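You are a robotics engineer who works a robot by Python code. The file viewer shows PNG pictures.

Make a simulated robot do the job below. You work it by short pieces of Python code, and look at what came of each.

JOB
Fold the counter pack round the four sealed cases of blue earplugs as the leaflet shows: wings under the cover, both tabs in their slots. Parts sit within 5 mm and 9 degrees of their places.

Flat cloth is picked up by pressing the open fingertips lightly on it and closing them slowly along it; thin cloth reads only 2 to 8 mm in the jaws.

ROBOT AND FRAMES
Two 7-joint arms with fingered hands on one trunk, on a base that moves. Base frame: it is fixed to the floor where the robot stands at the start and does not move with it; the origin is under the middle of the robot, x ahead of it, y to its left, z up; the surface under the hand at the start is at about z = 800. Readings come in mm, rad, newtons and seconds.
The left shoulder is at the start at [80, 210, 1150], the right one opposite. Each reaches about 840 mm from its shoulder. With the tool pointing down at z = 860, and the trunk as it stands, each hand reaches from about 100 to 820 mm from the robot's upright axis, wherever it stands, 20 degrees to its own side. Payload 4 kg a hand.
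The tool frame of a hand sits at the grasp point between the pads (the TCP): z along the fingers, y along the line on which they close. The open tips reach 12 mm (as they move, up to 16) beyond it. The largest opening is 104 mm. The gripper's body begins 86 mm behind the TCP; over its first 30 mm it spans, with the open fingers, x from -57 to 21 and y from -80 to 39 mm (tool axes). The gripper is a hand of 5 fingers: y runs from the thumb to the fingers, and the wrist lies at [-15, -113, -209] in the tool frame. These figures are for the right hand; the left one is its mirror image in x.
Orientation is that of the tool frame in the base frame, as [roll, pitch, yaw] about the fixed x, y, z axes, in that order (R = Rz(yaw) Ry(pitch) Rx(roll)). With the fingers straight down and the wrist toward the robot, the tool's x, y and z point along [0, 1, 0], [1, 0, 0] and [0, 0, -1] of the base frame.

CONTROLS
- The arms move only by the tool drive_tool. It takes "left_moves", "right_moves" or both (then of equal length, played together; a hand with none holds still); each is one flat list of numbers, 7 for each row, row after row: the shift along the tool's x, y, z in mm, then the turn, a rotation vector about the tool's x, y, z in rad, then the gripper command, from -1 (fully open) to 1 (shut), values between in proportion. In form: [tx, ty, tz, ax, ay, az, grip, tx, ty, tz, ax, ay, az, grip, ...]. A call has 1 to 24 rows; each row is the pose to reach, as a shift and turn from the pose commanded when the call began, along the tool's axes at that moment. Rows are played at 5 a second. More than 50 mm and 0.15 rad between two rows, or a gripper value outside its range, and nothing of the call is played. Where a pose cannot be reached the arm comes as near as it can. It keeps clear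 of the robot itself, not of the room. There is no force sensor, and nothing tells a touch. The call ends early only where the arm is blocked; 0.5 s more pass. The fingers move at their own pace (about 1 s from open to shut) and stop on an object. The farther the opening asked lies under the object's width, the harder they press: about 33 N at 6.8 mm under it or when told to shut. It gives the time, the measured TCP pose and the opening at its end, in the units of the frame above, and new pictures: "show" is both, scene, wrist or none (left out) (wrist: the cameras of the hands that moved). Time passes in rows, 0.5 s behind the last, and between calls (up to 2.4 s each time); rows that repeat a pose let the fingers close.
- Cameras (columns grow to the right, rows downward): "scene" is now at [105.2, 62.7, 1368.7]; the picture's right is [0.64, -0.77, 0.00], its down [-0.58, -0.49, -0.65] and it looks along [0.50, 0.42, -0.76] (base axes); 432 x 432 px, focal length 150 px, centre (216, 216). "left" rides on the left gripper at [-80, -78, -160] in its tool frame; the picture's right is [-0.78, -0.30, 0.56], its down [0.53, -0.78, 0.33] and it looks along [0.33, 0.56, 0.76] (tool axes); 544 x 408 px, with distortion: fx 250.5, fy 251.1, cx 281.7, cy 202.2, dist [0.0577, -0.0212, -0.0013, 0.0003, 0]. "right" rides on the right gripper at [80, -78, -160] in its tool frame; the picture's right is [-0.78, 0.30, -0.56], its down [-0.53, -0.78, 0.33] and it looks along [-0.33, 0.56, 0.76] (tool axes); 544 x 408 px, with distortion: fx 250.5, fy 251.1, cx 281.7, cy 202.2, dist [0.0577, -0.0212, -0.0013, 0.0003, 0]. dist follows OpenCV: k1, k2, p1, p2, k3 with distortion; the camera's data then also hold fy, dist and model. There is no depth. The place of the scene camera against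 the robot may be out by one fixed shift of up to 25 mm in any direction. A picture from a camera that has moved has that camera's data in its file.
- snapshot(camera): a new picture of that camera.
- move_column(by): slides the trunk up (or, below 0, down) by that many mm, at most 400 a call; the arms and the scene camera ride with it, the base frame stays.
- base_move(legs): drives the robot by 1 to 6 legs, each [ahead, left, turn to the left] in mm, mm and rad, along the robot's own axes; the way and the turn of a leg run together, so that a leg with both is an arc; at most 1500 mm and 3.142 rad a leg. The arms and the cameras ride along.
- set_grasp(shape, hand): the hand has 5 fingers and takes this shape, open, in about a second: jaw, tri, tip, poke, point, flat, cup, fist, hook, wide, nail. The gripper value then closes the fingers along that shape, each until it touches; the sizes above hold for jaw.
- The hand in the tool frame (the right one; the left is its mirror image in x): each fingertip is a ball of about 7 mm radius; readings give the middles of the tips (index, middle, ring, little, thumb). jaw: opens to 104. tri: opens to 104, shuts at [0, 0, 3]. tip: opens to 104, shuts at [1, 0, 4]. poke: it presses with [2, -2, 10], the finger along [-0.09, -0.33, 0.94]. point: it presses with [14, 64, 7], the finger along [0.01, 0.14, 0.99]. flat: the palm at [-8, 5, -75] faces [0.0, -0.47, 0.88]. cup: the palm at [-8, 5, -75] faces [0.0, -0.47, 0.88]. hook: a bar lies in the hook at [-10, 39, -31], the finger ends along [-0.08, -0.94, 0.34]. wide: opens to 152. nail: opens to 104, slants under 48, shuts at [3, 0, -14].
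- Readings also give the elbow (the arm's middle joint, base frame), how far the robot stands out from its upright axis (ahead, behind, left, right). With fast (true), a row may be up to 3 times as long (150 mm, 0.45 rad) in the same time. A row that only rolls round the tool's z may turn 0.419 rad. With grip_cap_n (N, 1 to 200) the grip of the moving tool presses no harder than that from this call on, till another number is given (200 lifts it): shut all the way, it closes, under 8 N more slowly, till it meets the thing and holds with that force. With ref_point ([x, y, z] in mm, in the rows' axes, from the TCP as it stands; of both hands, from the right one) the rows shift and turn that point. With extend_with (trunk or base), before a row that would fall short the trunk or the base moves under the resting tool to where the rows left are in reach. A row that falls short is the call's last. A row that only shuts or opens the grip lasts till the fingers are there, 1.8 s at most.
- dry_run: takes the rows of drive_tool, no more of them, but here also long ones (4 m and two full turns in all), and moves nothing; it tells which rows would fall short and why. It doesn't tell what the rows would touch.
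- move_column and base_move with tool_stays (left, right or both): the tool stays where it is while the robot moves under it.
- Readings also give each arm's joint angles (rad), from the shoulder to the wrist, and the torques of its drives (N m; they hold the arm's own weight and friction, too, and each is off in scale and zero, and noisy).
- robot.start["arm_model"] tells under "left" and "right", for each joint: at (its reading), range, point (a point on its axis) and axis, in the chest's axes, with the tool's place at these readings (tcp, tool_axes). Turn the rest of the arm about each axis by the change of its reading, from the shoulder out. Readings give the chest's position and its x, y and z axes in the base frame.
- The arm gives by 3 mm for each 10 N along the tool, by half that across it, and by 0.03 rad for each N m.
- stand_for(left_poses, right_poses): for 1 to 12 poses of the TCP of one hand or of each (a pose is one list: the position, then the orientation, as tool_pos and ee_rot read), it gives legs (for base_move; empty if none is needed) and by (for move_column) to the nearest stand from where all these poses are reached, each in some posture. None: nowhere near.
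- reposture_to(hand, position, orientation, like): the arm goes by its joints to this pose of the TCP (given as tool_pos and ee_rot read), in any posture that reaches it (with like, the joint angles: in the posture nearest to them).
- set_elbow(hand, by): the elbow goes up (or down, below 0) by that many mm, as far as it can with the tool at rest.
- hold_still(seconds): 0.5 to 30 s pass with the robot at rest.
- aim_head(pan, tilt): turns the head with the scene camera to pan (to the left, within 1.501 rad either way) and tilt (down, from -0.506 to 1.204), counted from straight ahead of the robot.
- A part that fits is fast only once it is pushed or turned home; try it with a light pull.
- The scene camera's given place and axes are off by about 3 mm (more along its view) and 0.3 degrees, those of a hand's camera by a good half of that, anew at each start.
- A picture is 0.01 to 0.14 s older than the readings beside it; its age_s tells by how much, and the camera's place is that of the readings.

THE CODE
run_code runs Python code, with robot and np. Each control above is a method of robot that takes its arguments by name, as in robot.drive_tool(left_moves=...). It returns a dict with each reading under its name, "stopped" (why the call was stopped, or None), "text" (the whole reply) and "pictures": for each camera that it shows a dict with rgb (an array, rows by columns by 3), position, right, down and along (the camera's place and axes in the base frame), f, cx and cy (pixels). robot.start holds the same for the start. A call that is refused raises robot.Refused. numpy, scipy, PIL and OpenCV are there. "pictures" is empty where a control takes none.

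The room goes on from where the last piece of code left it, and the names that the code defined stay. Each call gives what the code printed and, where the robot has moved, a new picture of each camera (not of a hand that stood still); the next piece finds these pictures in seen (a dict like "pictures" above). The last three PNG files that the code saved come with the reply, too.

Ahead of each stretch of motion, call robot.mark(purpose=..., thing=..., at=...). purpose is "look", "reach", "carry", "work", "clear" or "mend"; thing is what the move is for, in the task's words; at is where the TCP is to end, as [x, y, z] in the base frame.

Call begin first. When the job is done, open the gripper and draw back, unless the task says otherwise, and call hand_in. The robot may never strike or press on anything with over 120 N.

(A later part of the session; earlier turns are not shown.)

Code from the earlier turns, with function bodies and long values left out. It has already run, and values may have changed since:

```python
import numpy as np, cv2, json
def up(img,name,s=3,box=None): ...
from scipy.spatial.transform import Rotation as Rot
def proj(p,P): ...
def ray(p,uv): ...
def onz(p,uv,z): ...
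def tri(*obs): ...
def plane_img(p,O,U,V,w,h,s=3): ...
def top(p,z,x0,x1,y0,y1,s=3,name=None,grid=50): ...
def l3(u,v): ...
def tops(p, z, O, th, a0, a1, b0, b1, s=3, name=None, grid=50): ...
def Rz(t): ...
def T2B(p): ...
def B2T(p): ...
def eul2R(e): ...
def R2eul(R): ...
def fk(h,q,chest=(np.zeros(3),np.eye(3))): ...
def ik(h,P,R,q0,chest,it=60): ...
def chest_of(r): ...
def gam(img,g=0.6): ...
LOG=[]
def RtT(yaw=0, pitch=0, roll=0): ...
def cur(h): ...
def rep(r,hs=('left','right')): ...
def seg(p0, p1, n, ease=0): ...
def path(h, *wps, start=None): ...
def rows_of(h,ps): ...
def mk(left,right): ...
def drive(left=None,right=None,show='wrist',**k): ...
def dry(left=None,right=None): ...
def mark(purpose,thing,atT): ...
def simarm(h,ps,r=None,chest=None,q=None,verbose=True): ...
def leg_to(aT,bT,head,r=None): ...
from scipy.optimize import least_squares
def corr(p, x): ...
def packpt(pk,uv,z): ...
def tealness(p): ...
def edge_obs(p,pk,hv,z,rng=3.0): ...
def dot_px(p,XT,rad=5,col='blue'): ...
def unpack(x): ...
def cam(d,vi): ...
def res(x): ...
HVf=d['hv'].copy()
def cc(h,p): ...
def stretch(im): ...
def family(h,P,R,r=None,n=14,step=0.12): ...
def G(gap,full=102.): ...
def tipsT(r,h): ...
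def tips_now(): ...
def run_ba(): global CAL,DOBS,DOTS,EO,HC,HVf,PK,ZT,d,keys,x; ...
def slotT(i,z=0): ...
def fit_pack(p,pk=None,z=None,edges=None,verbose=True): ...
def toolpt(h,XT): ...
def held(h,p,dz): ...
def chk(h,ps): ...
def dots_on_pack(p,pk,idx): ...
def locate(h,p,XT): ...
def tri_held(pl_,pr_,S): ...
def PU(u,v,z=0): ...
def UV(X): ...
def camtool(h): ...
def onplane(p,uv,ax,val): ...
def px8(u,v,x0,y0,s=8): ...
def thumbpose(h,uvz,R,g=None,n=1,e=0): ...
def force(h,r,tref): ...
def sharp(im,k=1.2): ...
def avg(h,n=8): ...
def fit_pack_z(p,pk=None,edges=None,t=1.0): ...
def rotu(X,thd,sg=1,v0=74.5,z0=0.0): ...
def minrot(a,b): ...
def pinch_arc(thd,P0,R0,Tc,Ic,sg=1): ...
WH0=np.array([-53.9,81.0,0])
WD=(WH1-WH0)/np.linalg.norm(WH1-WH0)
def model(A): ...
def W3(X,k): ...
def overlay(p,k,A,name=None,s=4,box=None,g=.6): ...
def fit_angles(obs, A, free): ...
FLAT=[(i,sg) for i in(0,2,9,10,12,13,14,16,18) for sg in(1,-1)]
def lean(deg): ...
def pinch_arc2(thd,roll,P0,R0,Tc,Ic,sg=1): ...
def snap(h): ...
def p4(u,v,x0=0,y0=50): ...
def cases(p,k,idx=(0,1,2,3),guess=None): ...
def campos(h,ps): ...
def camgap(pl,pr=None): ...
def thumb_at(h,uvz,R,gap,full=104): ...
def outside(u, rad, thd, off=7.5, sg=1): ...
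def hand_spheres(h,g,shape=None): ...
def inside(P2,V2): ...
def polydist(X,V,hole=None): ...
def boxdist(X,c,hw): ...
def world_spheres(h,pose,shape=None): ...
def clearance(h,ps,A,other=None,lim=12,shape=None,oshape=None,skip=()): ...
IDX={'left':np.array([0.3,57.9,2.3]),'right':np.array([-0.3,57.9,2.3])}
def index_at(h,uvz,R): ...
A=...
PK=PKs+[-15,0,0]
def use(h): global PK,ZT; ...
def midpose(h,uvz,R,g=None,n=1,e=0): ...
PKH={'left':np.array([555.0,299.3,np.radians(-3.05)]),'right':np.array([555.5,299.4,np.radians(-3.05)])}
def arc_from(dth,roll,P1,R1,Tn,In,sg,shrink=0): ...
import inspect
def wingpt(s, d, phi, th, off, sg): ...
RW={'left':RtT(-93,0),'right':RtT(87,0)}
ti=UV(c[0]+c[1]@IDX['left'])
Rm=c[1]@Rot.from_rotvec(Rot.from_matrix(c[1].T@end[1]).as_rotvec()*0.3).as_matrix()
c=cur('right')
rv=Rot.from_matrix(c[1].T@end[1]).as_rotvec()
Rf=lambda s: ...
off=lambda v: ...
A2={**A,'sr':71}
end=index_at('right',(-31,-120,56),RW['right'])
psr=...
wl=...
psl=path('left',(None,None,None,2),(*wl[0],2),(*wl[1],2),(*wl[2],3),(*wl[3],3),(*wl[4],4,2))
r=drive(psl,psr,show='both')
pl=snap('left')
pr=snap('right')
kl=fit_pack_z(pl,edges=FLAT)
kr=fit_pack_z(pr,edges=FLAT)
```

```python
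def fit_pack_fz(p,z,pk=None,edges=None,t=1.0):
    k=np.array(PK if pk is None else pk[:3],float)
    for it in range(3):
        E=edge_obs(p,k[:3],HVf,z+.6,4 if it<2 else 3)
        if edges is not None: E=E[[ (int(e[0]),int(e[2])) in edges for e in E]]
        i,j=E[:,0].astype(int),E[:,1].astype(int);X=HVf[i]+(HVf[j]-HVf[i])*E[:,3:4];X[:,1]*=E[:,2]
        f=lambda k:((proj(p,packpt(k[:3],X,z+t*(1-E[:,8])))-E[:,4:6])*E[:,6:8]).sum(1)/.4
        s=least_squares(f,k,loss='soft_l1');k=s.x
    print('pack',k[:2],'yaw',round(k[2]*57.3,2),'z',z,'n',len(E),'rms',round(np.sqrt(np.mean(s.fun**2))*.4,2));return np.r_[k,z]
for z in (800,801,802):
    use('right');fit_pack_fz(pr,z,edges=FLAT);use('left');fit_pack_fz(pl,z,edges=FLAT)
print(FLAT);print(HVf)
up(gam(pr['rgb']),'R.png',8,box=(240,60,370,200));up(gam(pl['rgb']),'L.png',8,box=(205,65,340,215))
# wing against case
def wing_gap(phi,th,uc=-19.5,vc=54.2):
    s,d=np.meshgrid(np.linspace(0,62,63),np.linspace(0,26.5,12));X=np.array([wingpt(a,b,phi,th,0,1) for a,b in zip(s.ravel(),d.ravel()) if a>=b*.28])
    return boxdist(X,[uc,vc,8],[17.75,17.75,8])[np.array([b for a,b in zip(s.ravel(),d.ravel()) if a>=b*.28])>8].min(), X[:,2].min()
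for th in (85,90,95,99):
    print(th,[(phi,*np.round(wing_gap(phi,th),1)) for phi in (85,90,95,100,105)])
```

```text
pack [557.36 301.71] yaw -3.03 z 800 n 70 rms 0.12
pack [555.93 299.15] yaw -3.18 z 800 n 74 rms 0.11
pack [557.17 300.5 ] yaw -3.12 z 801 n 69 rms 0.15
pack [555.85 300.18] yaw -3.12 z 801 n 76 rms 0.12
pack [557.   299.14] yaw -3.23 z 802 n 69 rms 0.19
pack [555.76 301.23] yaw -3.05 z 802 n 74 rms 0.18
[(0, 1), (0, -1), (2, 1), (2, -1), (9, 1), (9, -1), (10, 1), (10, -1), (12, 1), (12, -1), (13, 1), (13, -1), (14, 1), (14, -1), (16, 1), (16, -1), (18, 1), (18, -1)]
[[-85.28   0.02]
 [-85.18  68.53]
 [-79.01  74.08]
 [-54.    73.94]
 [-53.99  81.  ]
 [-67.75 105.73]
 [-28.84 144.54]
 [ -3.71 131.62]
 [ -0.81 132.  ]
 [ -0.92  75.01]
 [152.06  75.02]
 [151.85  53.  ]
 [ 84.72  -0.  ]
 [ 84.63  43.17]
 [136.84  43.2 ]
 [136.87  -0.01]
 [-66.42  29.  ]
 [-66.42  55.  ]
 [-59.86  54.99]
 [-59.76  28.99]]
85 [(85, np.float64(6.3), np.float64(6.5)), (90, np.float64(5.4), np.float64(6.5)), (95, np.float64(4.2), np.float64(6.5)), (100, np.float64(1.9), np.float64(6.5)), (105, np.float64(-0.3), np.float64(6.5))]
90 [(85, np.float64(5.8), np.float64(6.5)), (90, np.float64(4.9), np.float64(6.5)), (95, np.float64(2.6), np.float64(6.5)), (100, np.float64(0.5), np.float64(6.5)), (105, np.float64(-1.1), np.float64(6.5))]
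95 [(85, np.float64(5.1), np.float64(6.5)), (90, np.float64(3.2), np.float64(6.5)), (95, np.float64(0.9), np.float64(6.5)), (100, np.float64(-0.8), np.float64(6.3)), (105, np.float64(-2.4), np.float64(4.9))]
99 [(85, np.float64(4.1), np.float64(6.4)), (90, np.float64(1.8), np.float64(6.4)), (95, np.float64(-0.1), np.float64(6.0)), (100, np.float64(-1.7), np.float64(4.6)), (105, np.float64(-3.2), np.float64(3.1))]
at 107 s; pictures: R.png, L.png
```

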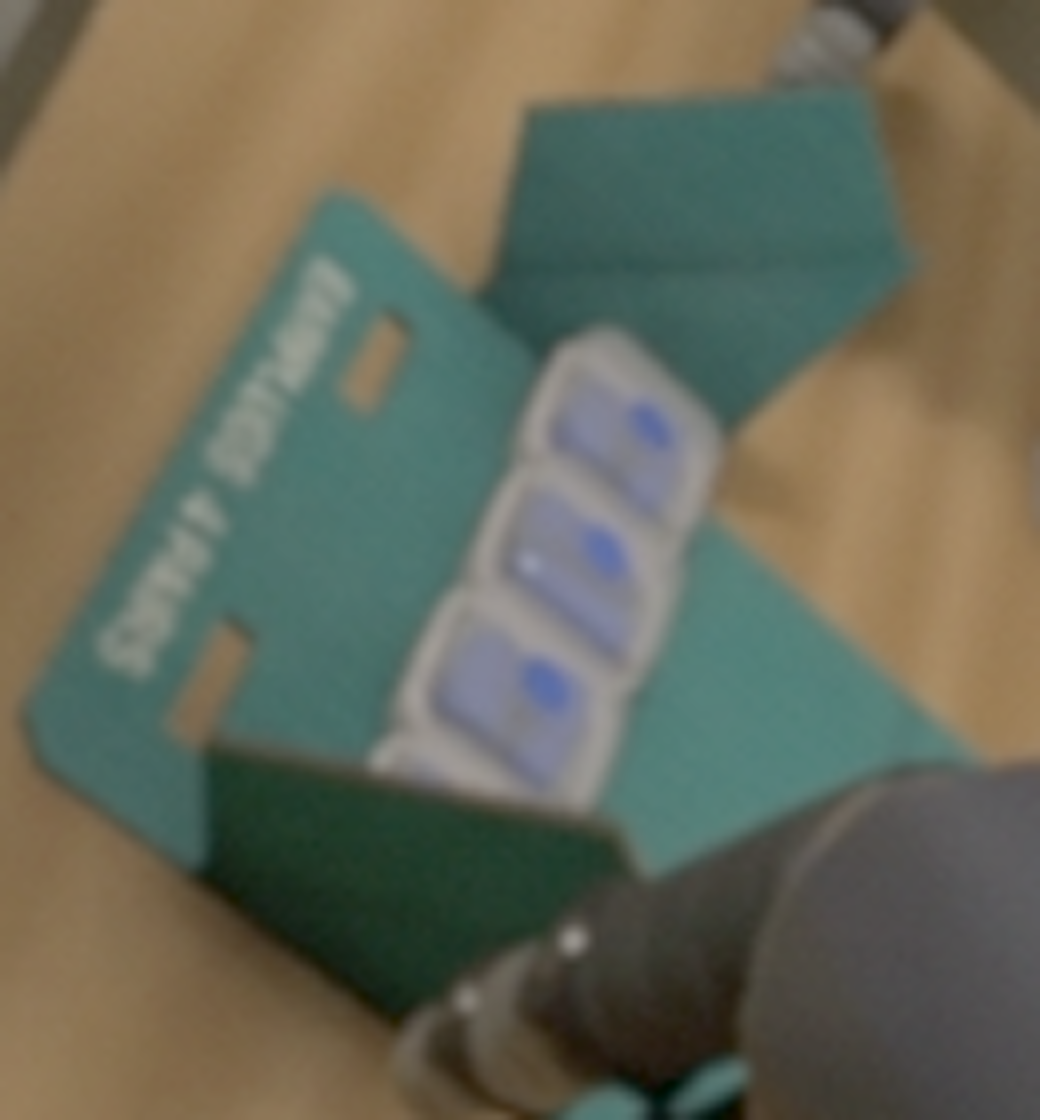

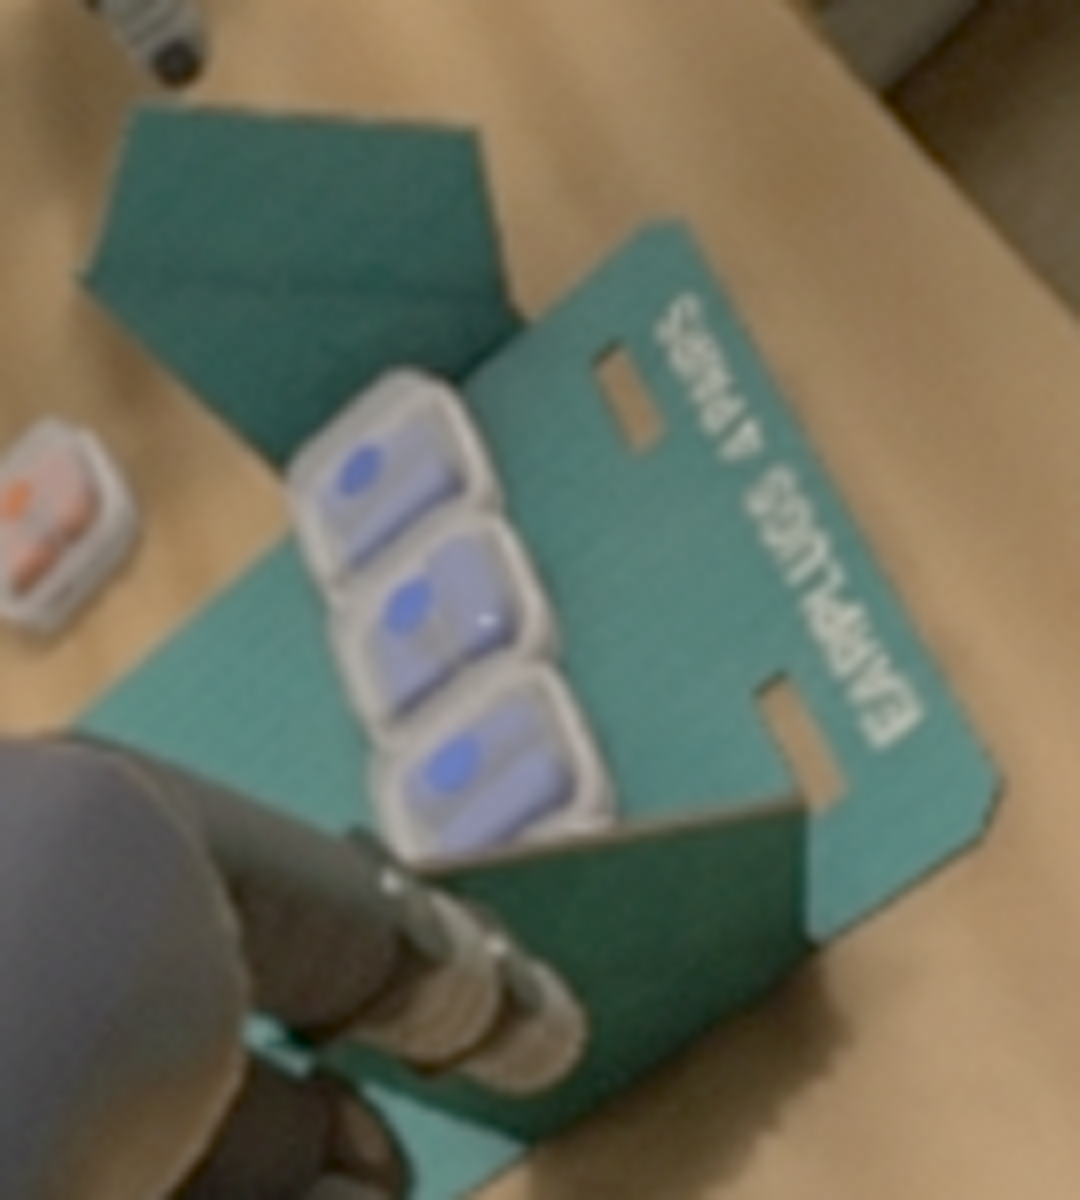

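```python
use('right');kr=fit_pack_fz(pr,801,edges=FLAT)
A2=fit_angles([(pr,kr,'wr',1,px8(205,742,240,60)),(pr,kr,'wr',2,px8(617,825,240,60)),(pl,kl,'wr',2,px8(137,103,205,65)),(pl,kl,'sr',2,px8(78,275,205,65))],A2,['sr','wr'])
PKH['right'][:]=[556.8,300.4,np.radians(-3.13)];PKH['left'][:]=[555.8,300.0,np.radians(-3.13)]
from scipy.optimize import brentq
def wing_u(u,d,phi,th,sg,off=8.3):
    s=brentq(lambda s:wingpt(s,d,phi,th,off,sg)[0]-u,-20,120);return wingpt(s,d,phi,th,off,sg)+[0,0,1],s
for phi in (0,15,30,45,60,75,85,92): print(phi,wing_u(-31,18,phi,98,1))
def wing_rows(h,seq,u=-31,d=18):
    use(h);sg=1 if h=='left' else -1
    return [index_at(h,wing_u(u,d,phi,th,sg)[0],RW[h]) for th,phi in seq]
seqL=[(73,0),(79,0),(85,1),(90,2),(95,4),(98,10),(98,22),(98,34),(98,46),(98,56)]
seqR=[(61,0),(71,0),(80,1),(87,2),(94,4),(98,10),(98,22),(98,34),(98,46),(98,56)]
psl=wing_rows('left',seqL);psr=wing_rows('right',seqR)
chk('left',psl);chk('right',psr)
for a,b in zip(psl,psr): print(UV(a[0]+a[1]@IDX['left']).round(1),UV(b[0]+b[1]@IDX['right']).round(1))
AA=[{**A,'sl':max(83,a[0]),'wl':a[1],'sr':max(77,b[0]),'wr':b[1]} for a,b in zip(seqL,seqR)]
use('left');clearance('left',psl,AA,other=psr,lim=8);use('right');clearance('right',psr,AA,other=psl,lim=8)
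t=dry(psl,psr)
if 'every row is in reach' in t:
    mark('work','both wings of the counter pack',psl[-1][0])
    r=drive(psl,psr,show='both',grip_cap_n=30)
    print(r['left_fingertips'][0],r['right_fingertips'][0])
    pl=snap('left');pr=snap('right')
    FLO=[(i,s) for i in (0,2,9,16,18) for s in (1,-1)]
    use('left');kl=fit_pack_fz(pl,800.8,edges=FLAT);cases(pl,kl);print(UV(tipsT(r,'left')[0]))
    overlay(pl,kl,AA[-1],'L.png',s=6,box=(170,70,380,290))
    use('right');kr=fit_pack_fz(pr,801,edges=FLAT);cases(pr,kr);print(UV(tipsT(r,'right')[0]))
    overlay(pr,kr,AA[-1],'R.png',s=6,box=(190,70,400,290))
```

```text
pack [557.17 300.5 ] yaw -3.12 z 801 n 69 rms 0.15
{'sr': np.float64(79.6), 'wr': np.float64(-2.7)} res [-0.1 -0.3  0.   0.1 -0.8 -0.4 -0.9  0.4]
0 (array([-31.  ,  75.17,  55.87]), 49.79378075946812)
15 (array([-31.  ,  69.98,  57.31]), 51.30202758654447)
30 (array([-31.  ,  64.82,  56.87]), 51.50209136975934)
45 (array([-31.  ,  60.04,  54.59]), 50.380338092907735)
60 (array([-31.  ,  55.98,  50.6 ]), 48.01321338802211)
75 (array([-31. ,  52.9,  45.2]), 44.56203289188191)
85 (array([-31.  ,  51.5 ,  40.98]), 41.77255123238885)
92 (array([-31.  ,  50.87,  37.82]), 39.63972293874148)
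left 10 rows, max step 6.9 mm 0.000 rad
right 10 rows, max step 16.8 mm 0.000 rad
[-32.   97.8  50.2] [ -31.  -108.1   44.4]
[-32.   92.5  52.5] [ -31.  -100.    49.6]
[-32.   86.7  54.3] [-31.  -91.8  53.2]
[-32.   81.7  55.4] [-31.  -85.   55.2]
[-32.   76.3  56.2] [-31.  -77.7  56.3]
[-32.   71.3  56.8] [-31.  -71.7  57. ]
[-32.   67.1  57.1] [-31.  -67.5  57.3]
[-32.   63.   56.2] [-31.  -63.5  56.4]
[-32.   59.3  54.2] [-31.  -59.7  54.4]
[-32.   56.5  51.6] [-31.  -57.   51.8]
left 0 wl/index 6
left 1 wl/index 1
left 2 wl/index -2
left 3 wl/index -1
left 4 wl/index 0
left 5 wl/index 0
left 6 wl/index 0
left 7 wl/index 1
left 8 wl/index 1
left 9 wl/index 1
right 1 wr/index 1
right 2 wr/index -3
right 3 wr/index -1
right 4 wr/index 0
right 5 wr/index 0
right 6 wr/index 0
right 7 wr/index 1
right 8 wr/index 1
right 9 wr/index 1
every row is in reach
left fingertips at the last pose, as now bent (base frame): [[396.0, 500.0, 853.0], [389.0, 562.0, 902.0], [404.0, 569.0, 910.0], [414.0, 573.0, 917.0], [366.0, 613.0, 853.0]]
right fingertips at the last pose, as now bent (base frame): [[424.0, 390.0, 854.0], [449.0, 332.0, 903.0], [465.0, 333.0, 911.0], [476.0, 335.0, 918.0], [454.0, 277.0, 854.0]]
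t 111.4 stopped None
left T [530.89 415.48 855.2 ] meas-cmd [ 0.2  -0.94  0.28] rot [-3.34  5.17  4.69] gap 96.3 elbowT [ 256.  541. 1003.] q [ 0.9   1.09 -1.12  1.17  1.6  -1.74 -1.51]
right T [519.64 187.03 855.  ] meas-cmd [ 0.23 -0.37 -0.12] rot [ 1.54 -1.08  5.28] gap 96.0 elbowT [280.  18. 903.] q [-0.69  0.64  0.48  1.54  0.32 -1.83 -1.03]
[-0.1, 55.5, 3.4] [-0.5, 55.5, 3.6]
pack [557.48 300.37] yaw -3.21 z 800.8 n 58 rms 0.06
cases {0: array([-19.6,  42.1]), 1: array([-31.1,  28.9]), 2: array([-18.6, -21.5]), 3: array([-19.8, -52.8])}
[-30.91  58.43  51.2 ]
pack [558.25 301.94] yaw -3.04 z 801 n 56 rms 0.17
cases {0: array([-17.7,  53.2]), 1: array([-16.5,  21.4]), 2: array([-30.2, -28.7]), 3: array([-29.3, -49.3])}
[-30.83 -59.72  50.49]
at 113 s; pictures: scene, right, left, L.png, R.png
```

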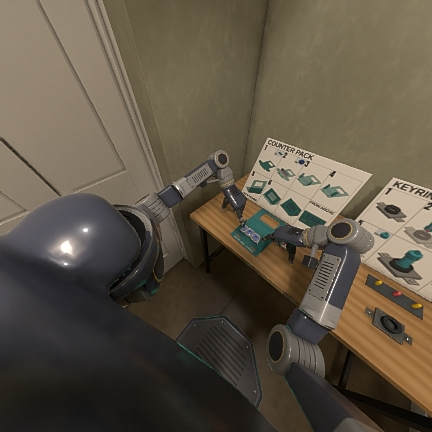

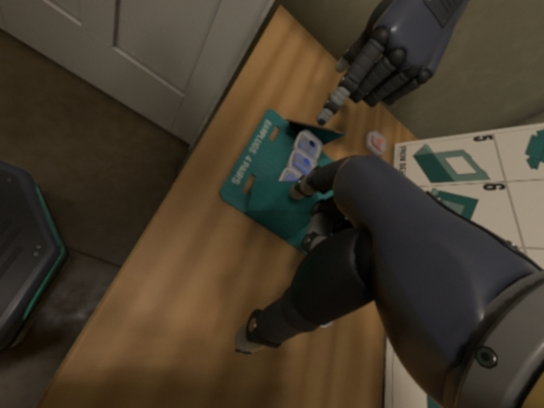

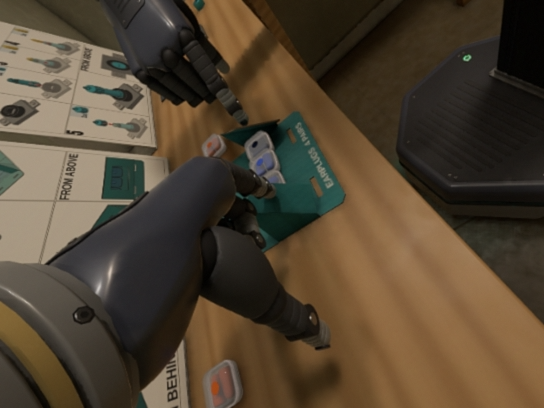

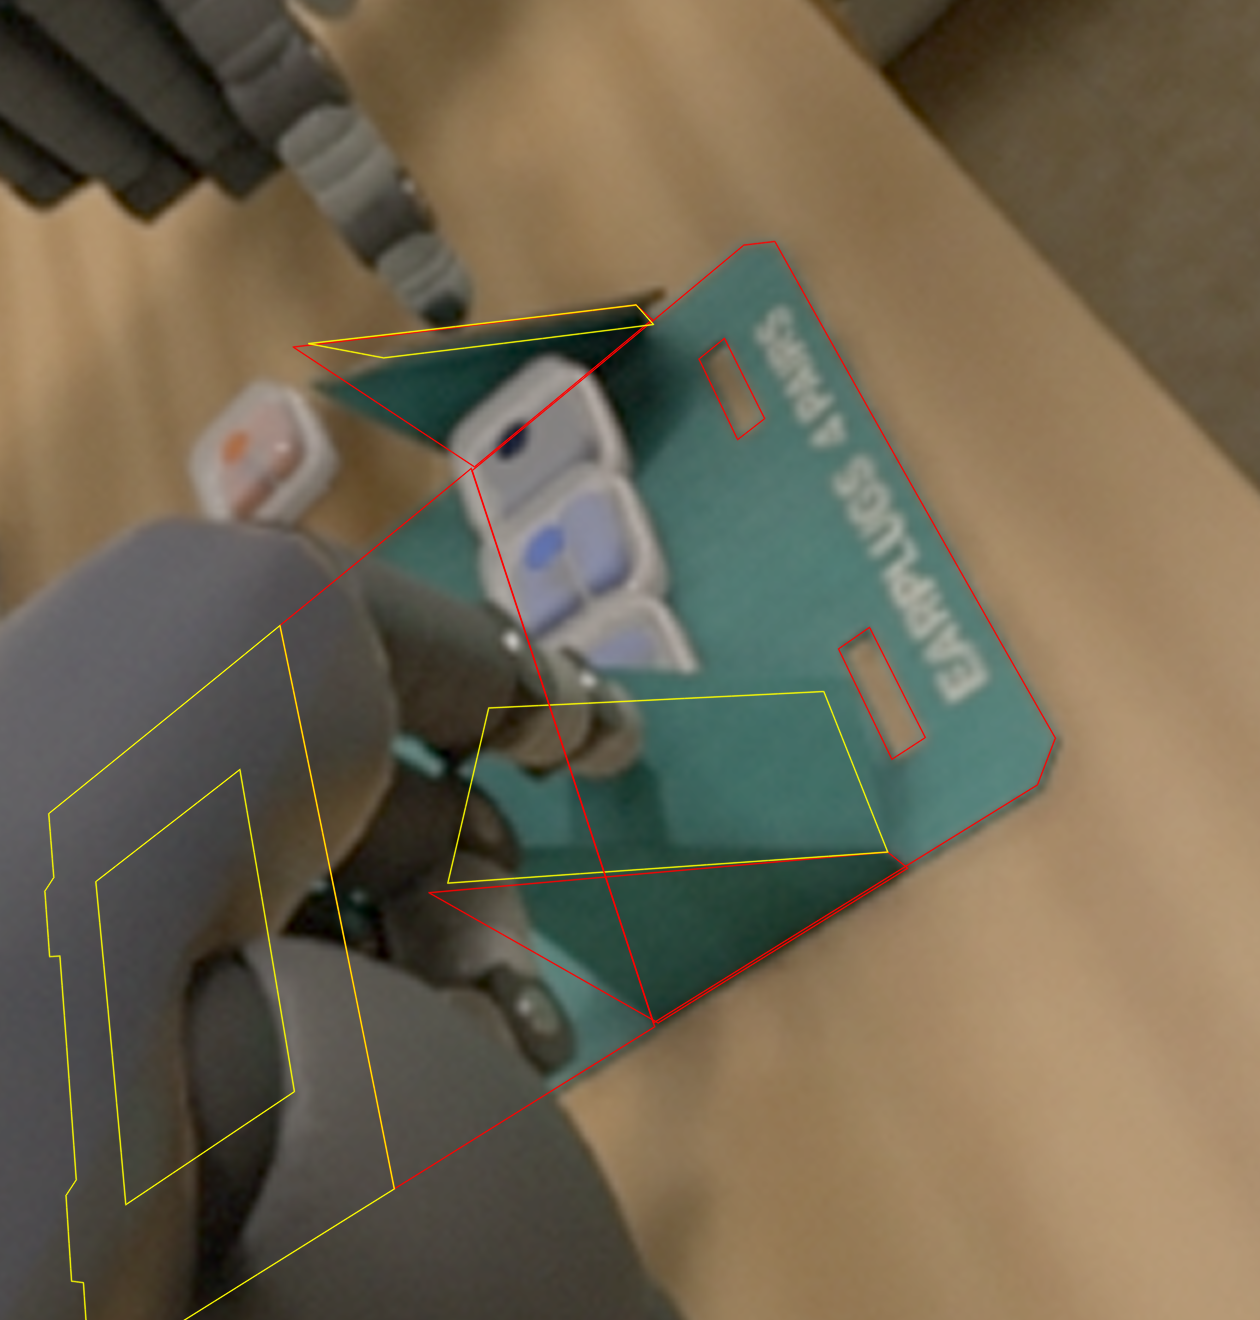

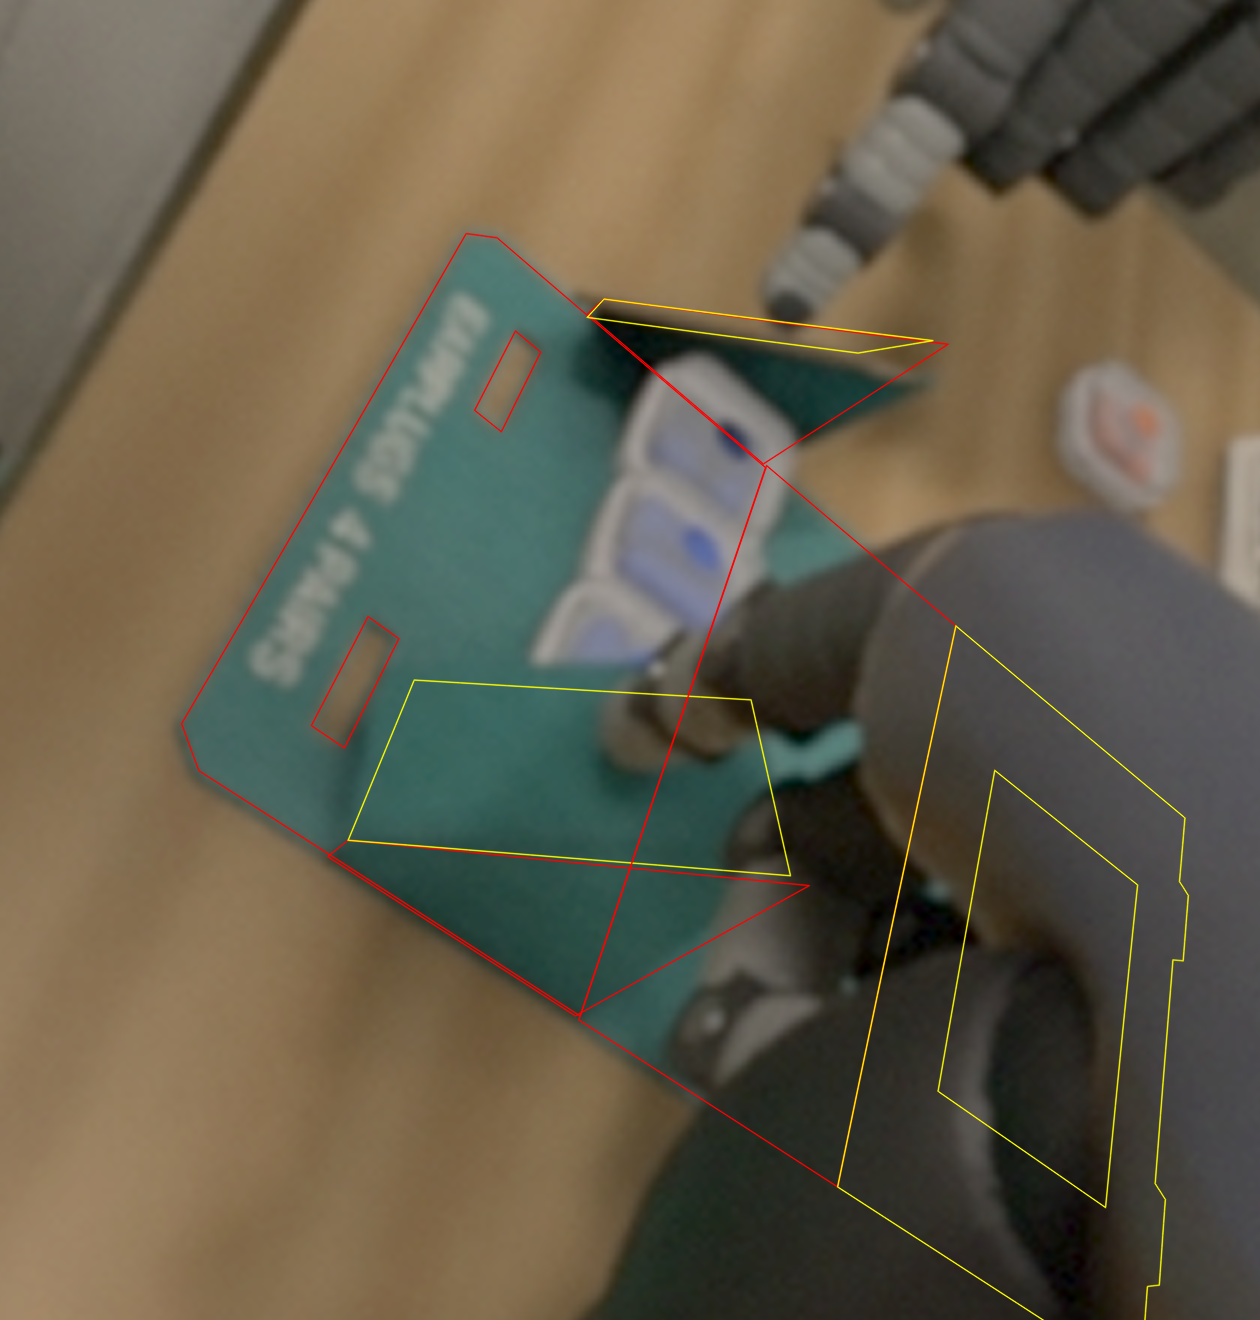

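```python
up(gam(pr['rgb'],.55),'R.png',12,box=(240,100,360,220));up(gam(pl['rgb'],.55),'L.png',12,box=(205,100,325,220))
A3=fit_angles([(pl,kl,'sr',2,px8(313,385,170,70,6)),(pr,kr,'sl',2,px8(937,385,190,70,6)),(pl,kl,'wr',1,px8(663,293,170,70,6)),(pr,kr,'wl',1,px8(575,296,190,70,6))],AA[-1],['sl','wl','sr','wr'])
def wing_coords(X,th,phi,sg):
    X=np.array(X,float)*[1,sg,1]-[0,0,1];X=rotu(X,-th);c=WD/np.linalg.norm(WD);p=np.array([-c[1],c[0],0.])
    X=Rot.from_rotvec(-c*np.radians(phi)).apply(X-WH0);return np.array([X@c,X@p,-X[2]])
for h,k,sg,n in (('left',kl,1,'l'),('right',kr,-1,'r')):
    PKH[h][:]=k[:3];use(h);X=UV(tipsT(r,h)[0]);print(h,X,wing_coords(X,A3['s'+n],A3['w'+n],sg))
print(r['left_joint torques'],r['right_joint torques'])
print(force('left',r,np.array(LOG[-2]['left_joint torques'])),force('right',r,np.array(LOG[-2]['right_joint torques'])))
```

```text
{'sl': np.float64(108.1), 'wl': np.float64(38.3), 'sr': np.float64(108.5), 'wr': np.float64(33.7)} res [-0.5  0.2 -1.1 -0.6  0.  -0.   0.   0. ]
left [-32.65  57.92  51.2 ] [47.65 14.36 11.15]
right [-32.29 -61.29  50.49] [46.69 12.11 11.91]
[-1.96, 18.31, 3.61, 4.66, 0.88, 0.19, 0.14] [-0.73, 10.91, -0.96, 2.77, 0.78, 0.52, -0.04]
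[-0.2   2.53  2.6 ] [-0.33 -2.16  0.67]
at 113 s; pictures: R.png, L.png
```

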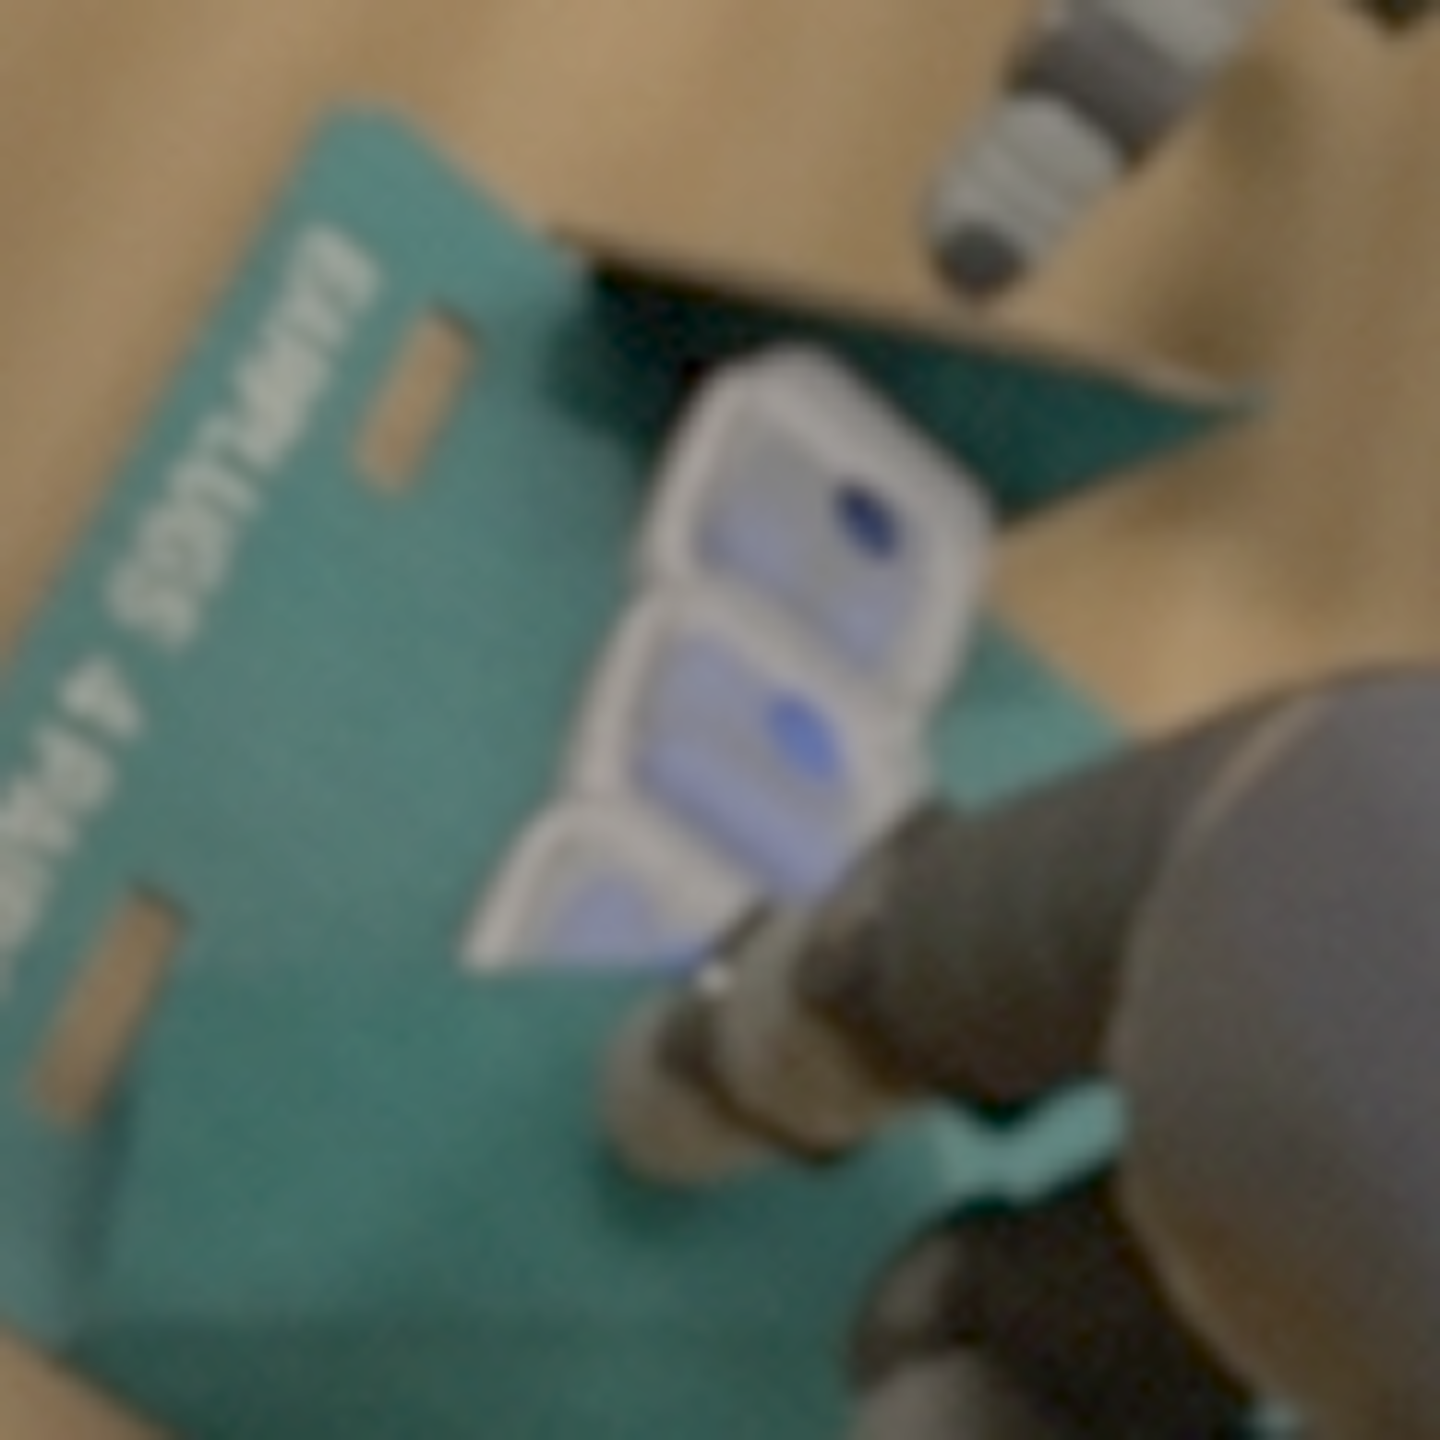

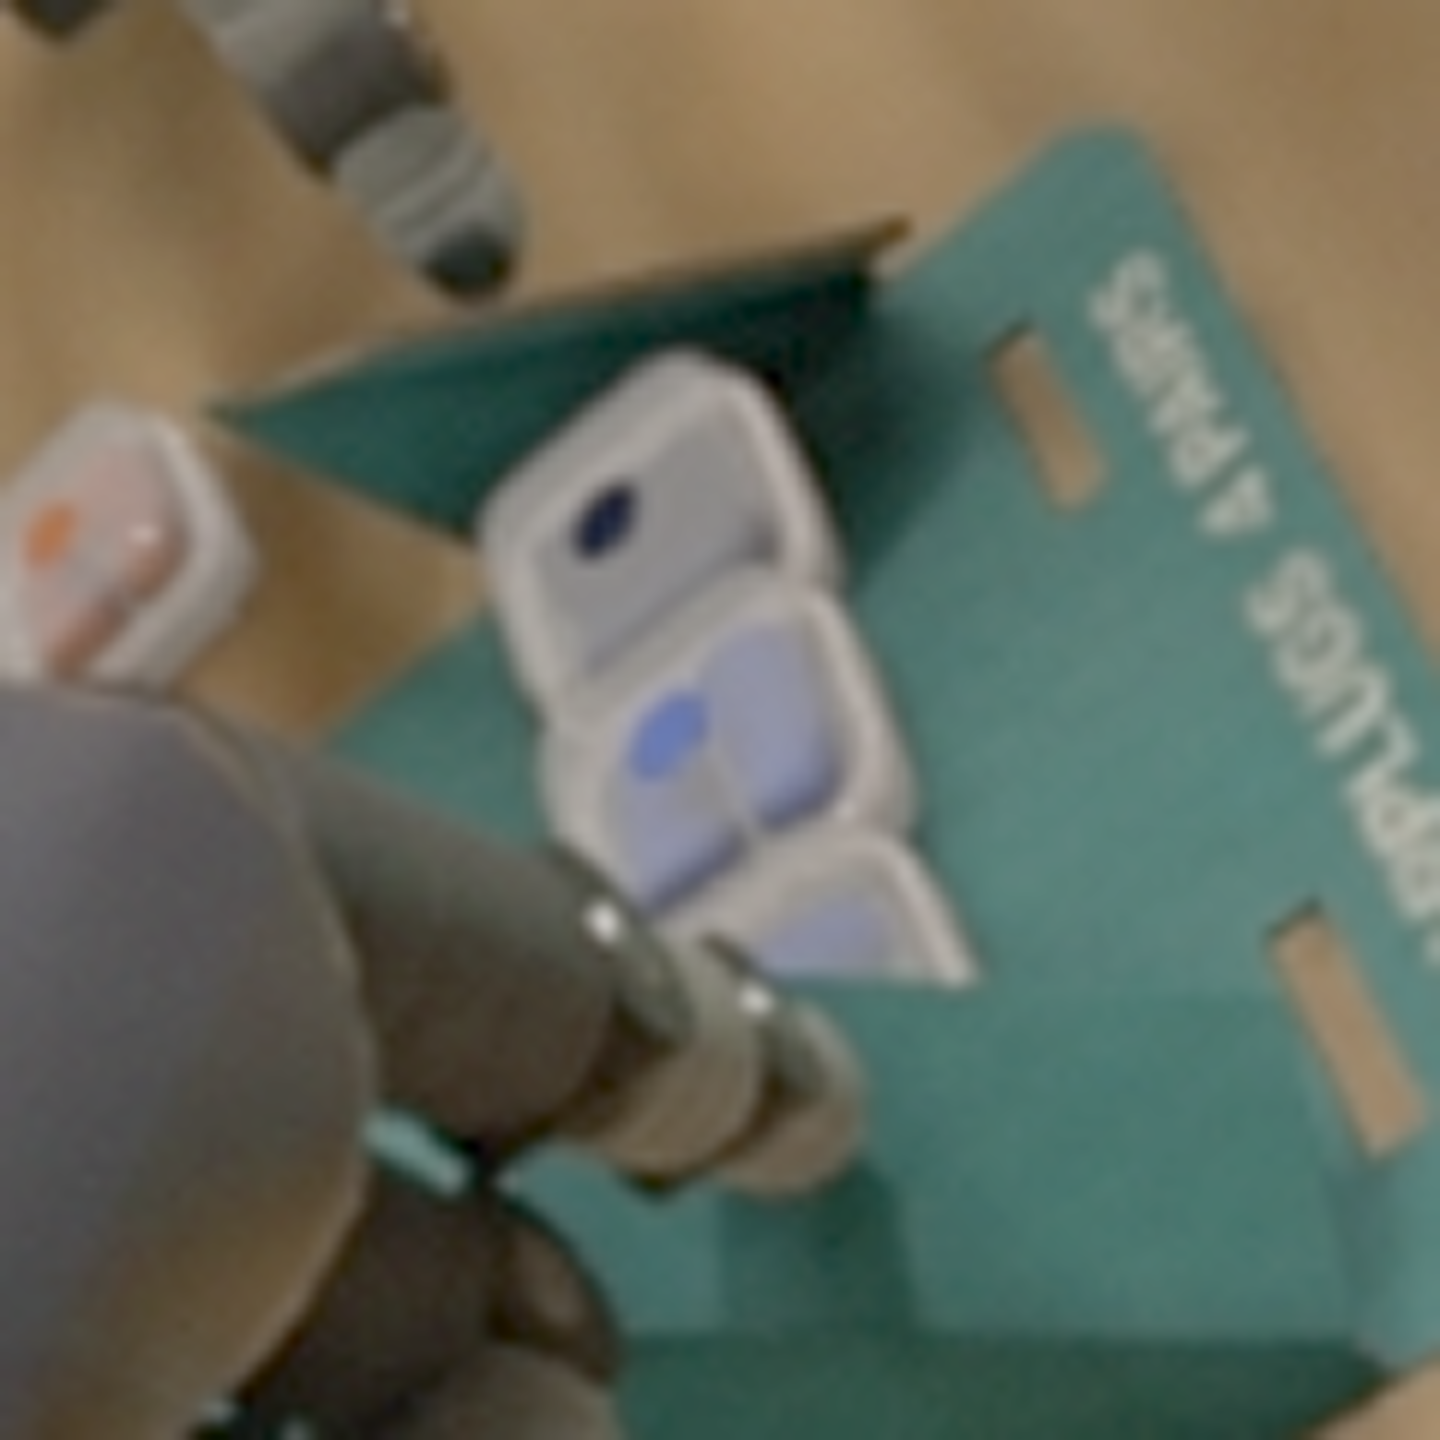

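```python
seq=[(108,37,13.3,11.5),(107.5,46,13.3,11.3),(107,55,13.3,11.1),(106,64,13.5,10.9),(105,72,13.7,10.7),(104,79,14,10.6),(103,86,14,10.5)]
P=[wing_u(-32.5,d,phi,th,1,off)[0] for th,phi,d,off in seq]
for p in P: print(p.round(1))
for h in ('left','right'):
    use(h);c=cur(h);print(h,'cmd tip',UV(c[0]+c[1]@IDX[h]),'meas',UV(tipsT(r,h)[0]))
for th in (103,106,108):
    print(th,[(phi,round(float(wing_gap(phi,th,uc=-19,vc=53)[0]),1)) for phi in (75,80,85,90,95)])
# where would the wing be if the side stayed at 108 / 105 / 100 for the last finger place
for th in (108,105,100,95):
    f=lambda phi:wing_coords(P[-1],th,phi,1)[2]-10.5
    phi=brentq(f,30,130);print(th,round(phi,1),wing_coords(P[-1],th,phi,1))
```

```text
[-32.5  59.5  50.9]
[-32.5  57.3  50. ]
[-32.5  55.3  48.4]
[-32.5  53.8  46.6]
[-32.5  52.8  44.6]
[-32.5  52.   42.7]
[-32.5  51.8  40.5]
left cmd tip [-32.74  56.46  51.82] meas [-32.65  57.92  51.2 ]
right cmd tip [-32.46 -58.54  51.82] meas [-32.29 -61.29  50.49]
103 [(75, 5.8), (80, 5.0), (85, 2.9), (90, 0.7), (95, -0.9)]
106 [(75, 5.3), (80, 4.0), (85, 1.7), (90, -0.2), (95, -1.8)]
108 [(75, 4.9), (80, 3.2), (85, 0.9), (90, -0.7), (95, -2.3)]
108 80.8 [41.95 11.21 10.5 ]
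105 84.1 [41.56 12.85 10.5 ]
100 88.5 [40.73 15.78 10.5 ]
95 92.0 [39.67 18.81 10.5 ]
at 113 s; pictures: none, as the robot has not moved
```

```python
D=np.array([[0,-2,-1],[0,-3.8,-2.6],[0,-5.2,-4.6],[0,-6.2,-7],[0,-6.8,-9.4],[0,-7,-11.6]])
out={}
for h,sg,kk in (('left',1,1.0),('right',-1,1.15)):
    use(h);c=cur(h);out[h]=[(c[0]+Rz(PK[2])@(d*[1,sg*kk,1]),c[1],-1.0) for d in D]
mark('work','both wings of the counter pack',out['left'][-1][0])
r=drive(out['left'],out['right'],show='both')
print(r['left_fingertips'][0],r['right_fingertips'][0])
print(force('left',r,np.array(LOG[-3]['left_joint torques'])),force('right',r,np.array(LOG[-3]['right_joint torques'])))
pl=snap('left');pr=snap('right');A4={**A3,'sl':105,'sr':105,'wl':85,'wr':85}
use('left');kl=fit_pack_fz(pl,800.8,edges=FLAT);cases(pl,kl,(2,3));print(UV(tipsT(r,'left')[0]))
overlay(pl,kl,A4,'L.png',s=9,box=(200,90,360,260))
use('right');kr=fit_pack_fz(pr,801,edges=FLAT);cases(pr,kr,(0,1));print(UV(tipsT(r,'right')[0]))
overlay(pr,kr,A4,'R.png',s=9,box=(205,90,365,260))
```

```text
t 114.9 stopped None
left T [529.79 409.32 844.6 ] meas-cmd [-0.51 -0.11  1.28] rot [-4.33  5.23  2.7 ] gap 95.0 elbowT [ 254.  538. 1001.] q [ 0.9   1.06 -1.13  1.17  1.58 -1.72 -1.51]
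right T [520.04 193.3  844.8 ] meas-cmd [ 0.21 -2.14  1.28] rot [ 7.49 -2.36  9.29] gap 92.5 elbowT [279.  18. 894.] q [-0.7   0.63  0.47  1.51  0.32 -1.78 -1.04]
[-1.0, 49.2, 3.7] [0.8, 48.9, 4.5]
[-1.13  1.76  3.52] [-1.42 -1.    2.11]
pack [560.17 297.28] yaw -4.05 z 800.8 n 57 rms 0.08
cases {2: array([-17.1, -22.9]), 3: array([-19.8, -52.4])}
[-34.46  58.01  40.33]
pack [509.87 300.24] yaw -0.85 z 801 n 2 rms 0.0
cases {0: array([-18.2,  47.3]), 1: array([-17.2,   6.8])}
[-33.68 -61.59  39.67]
at 116 s; pictures: scene, right, left, L.png, R.png
```

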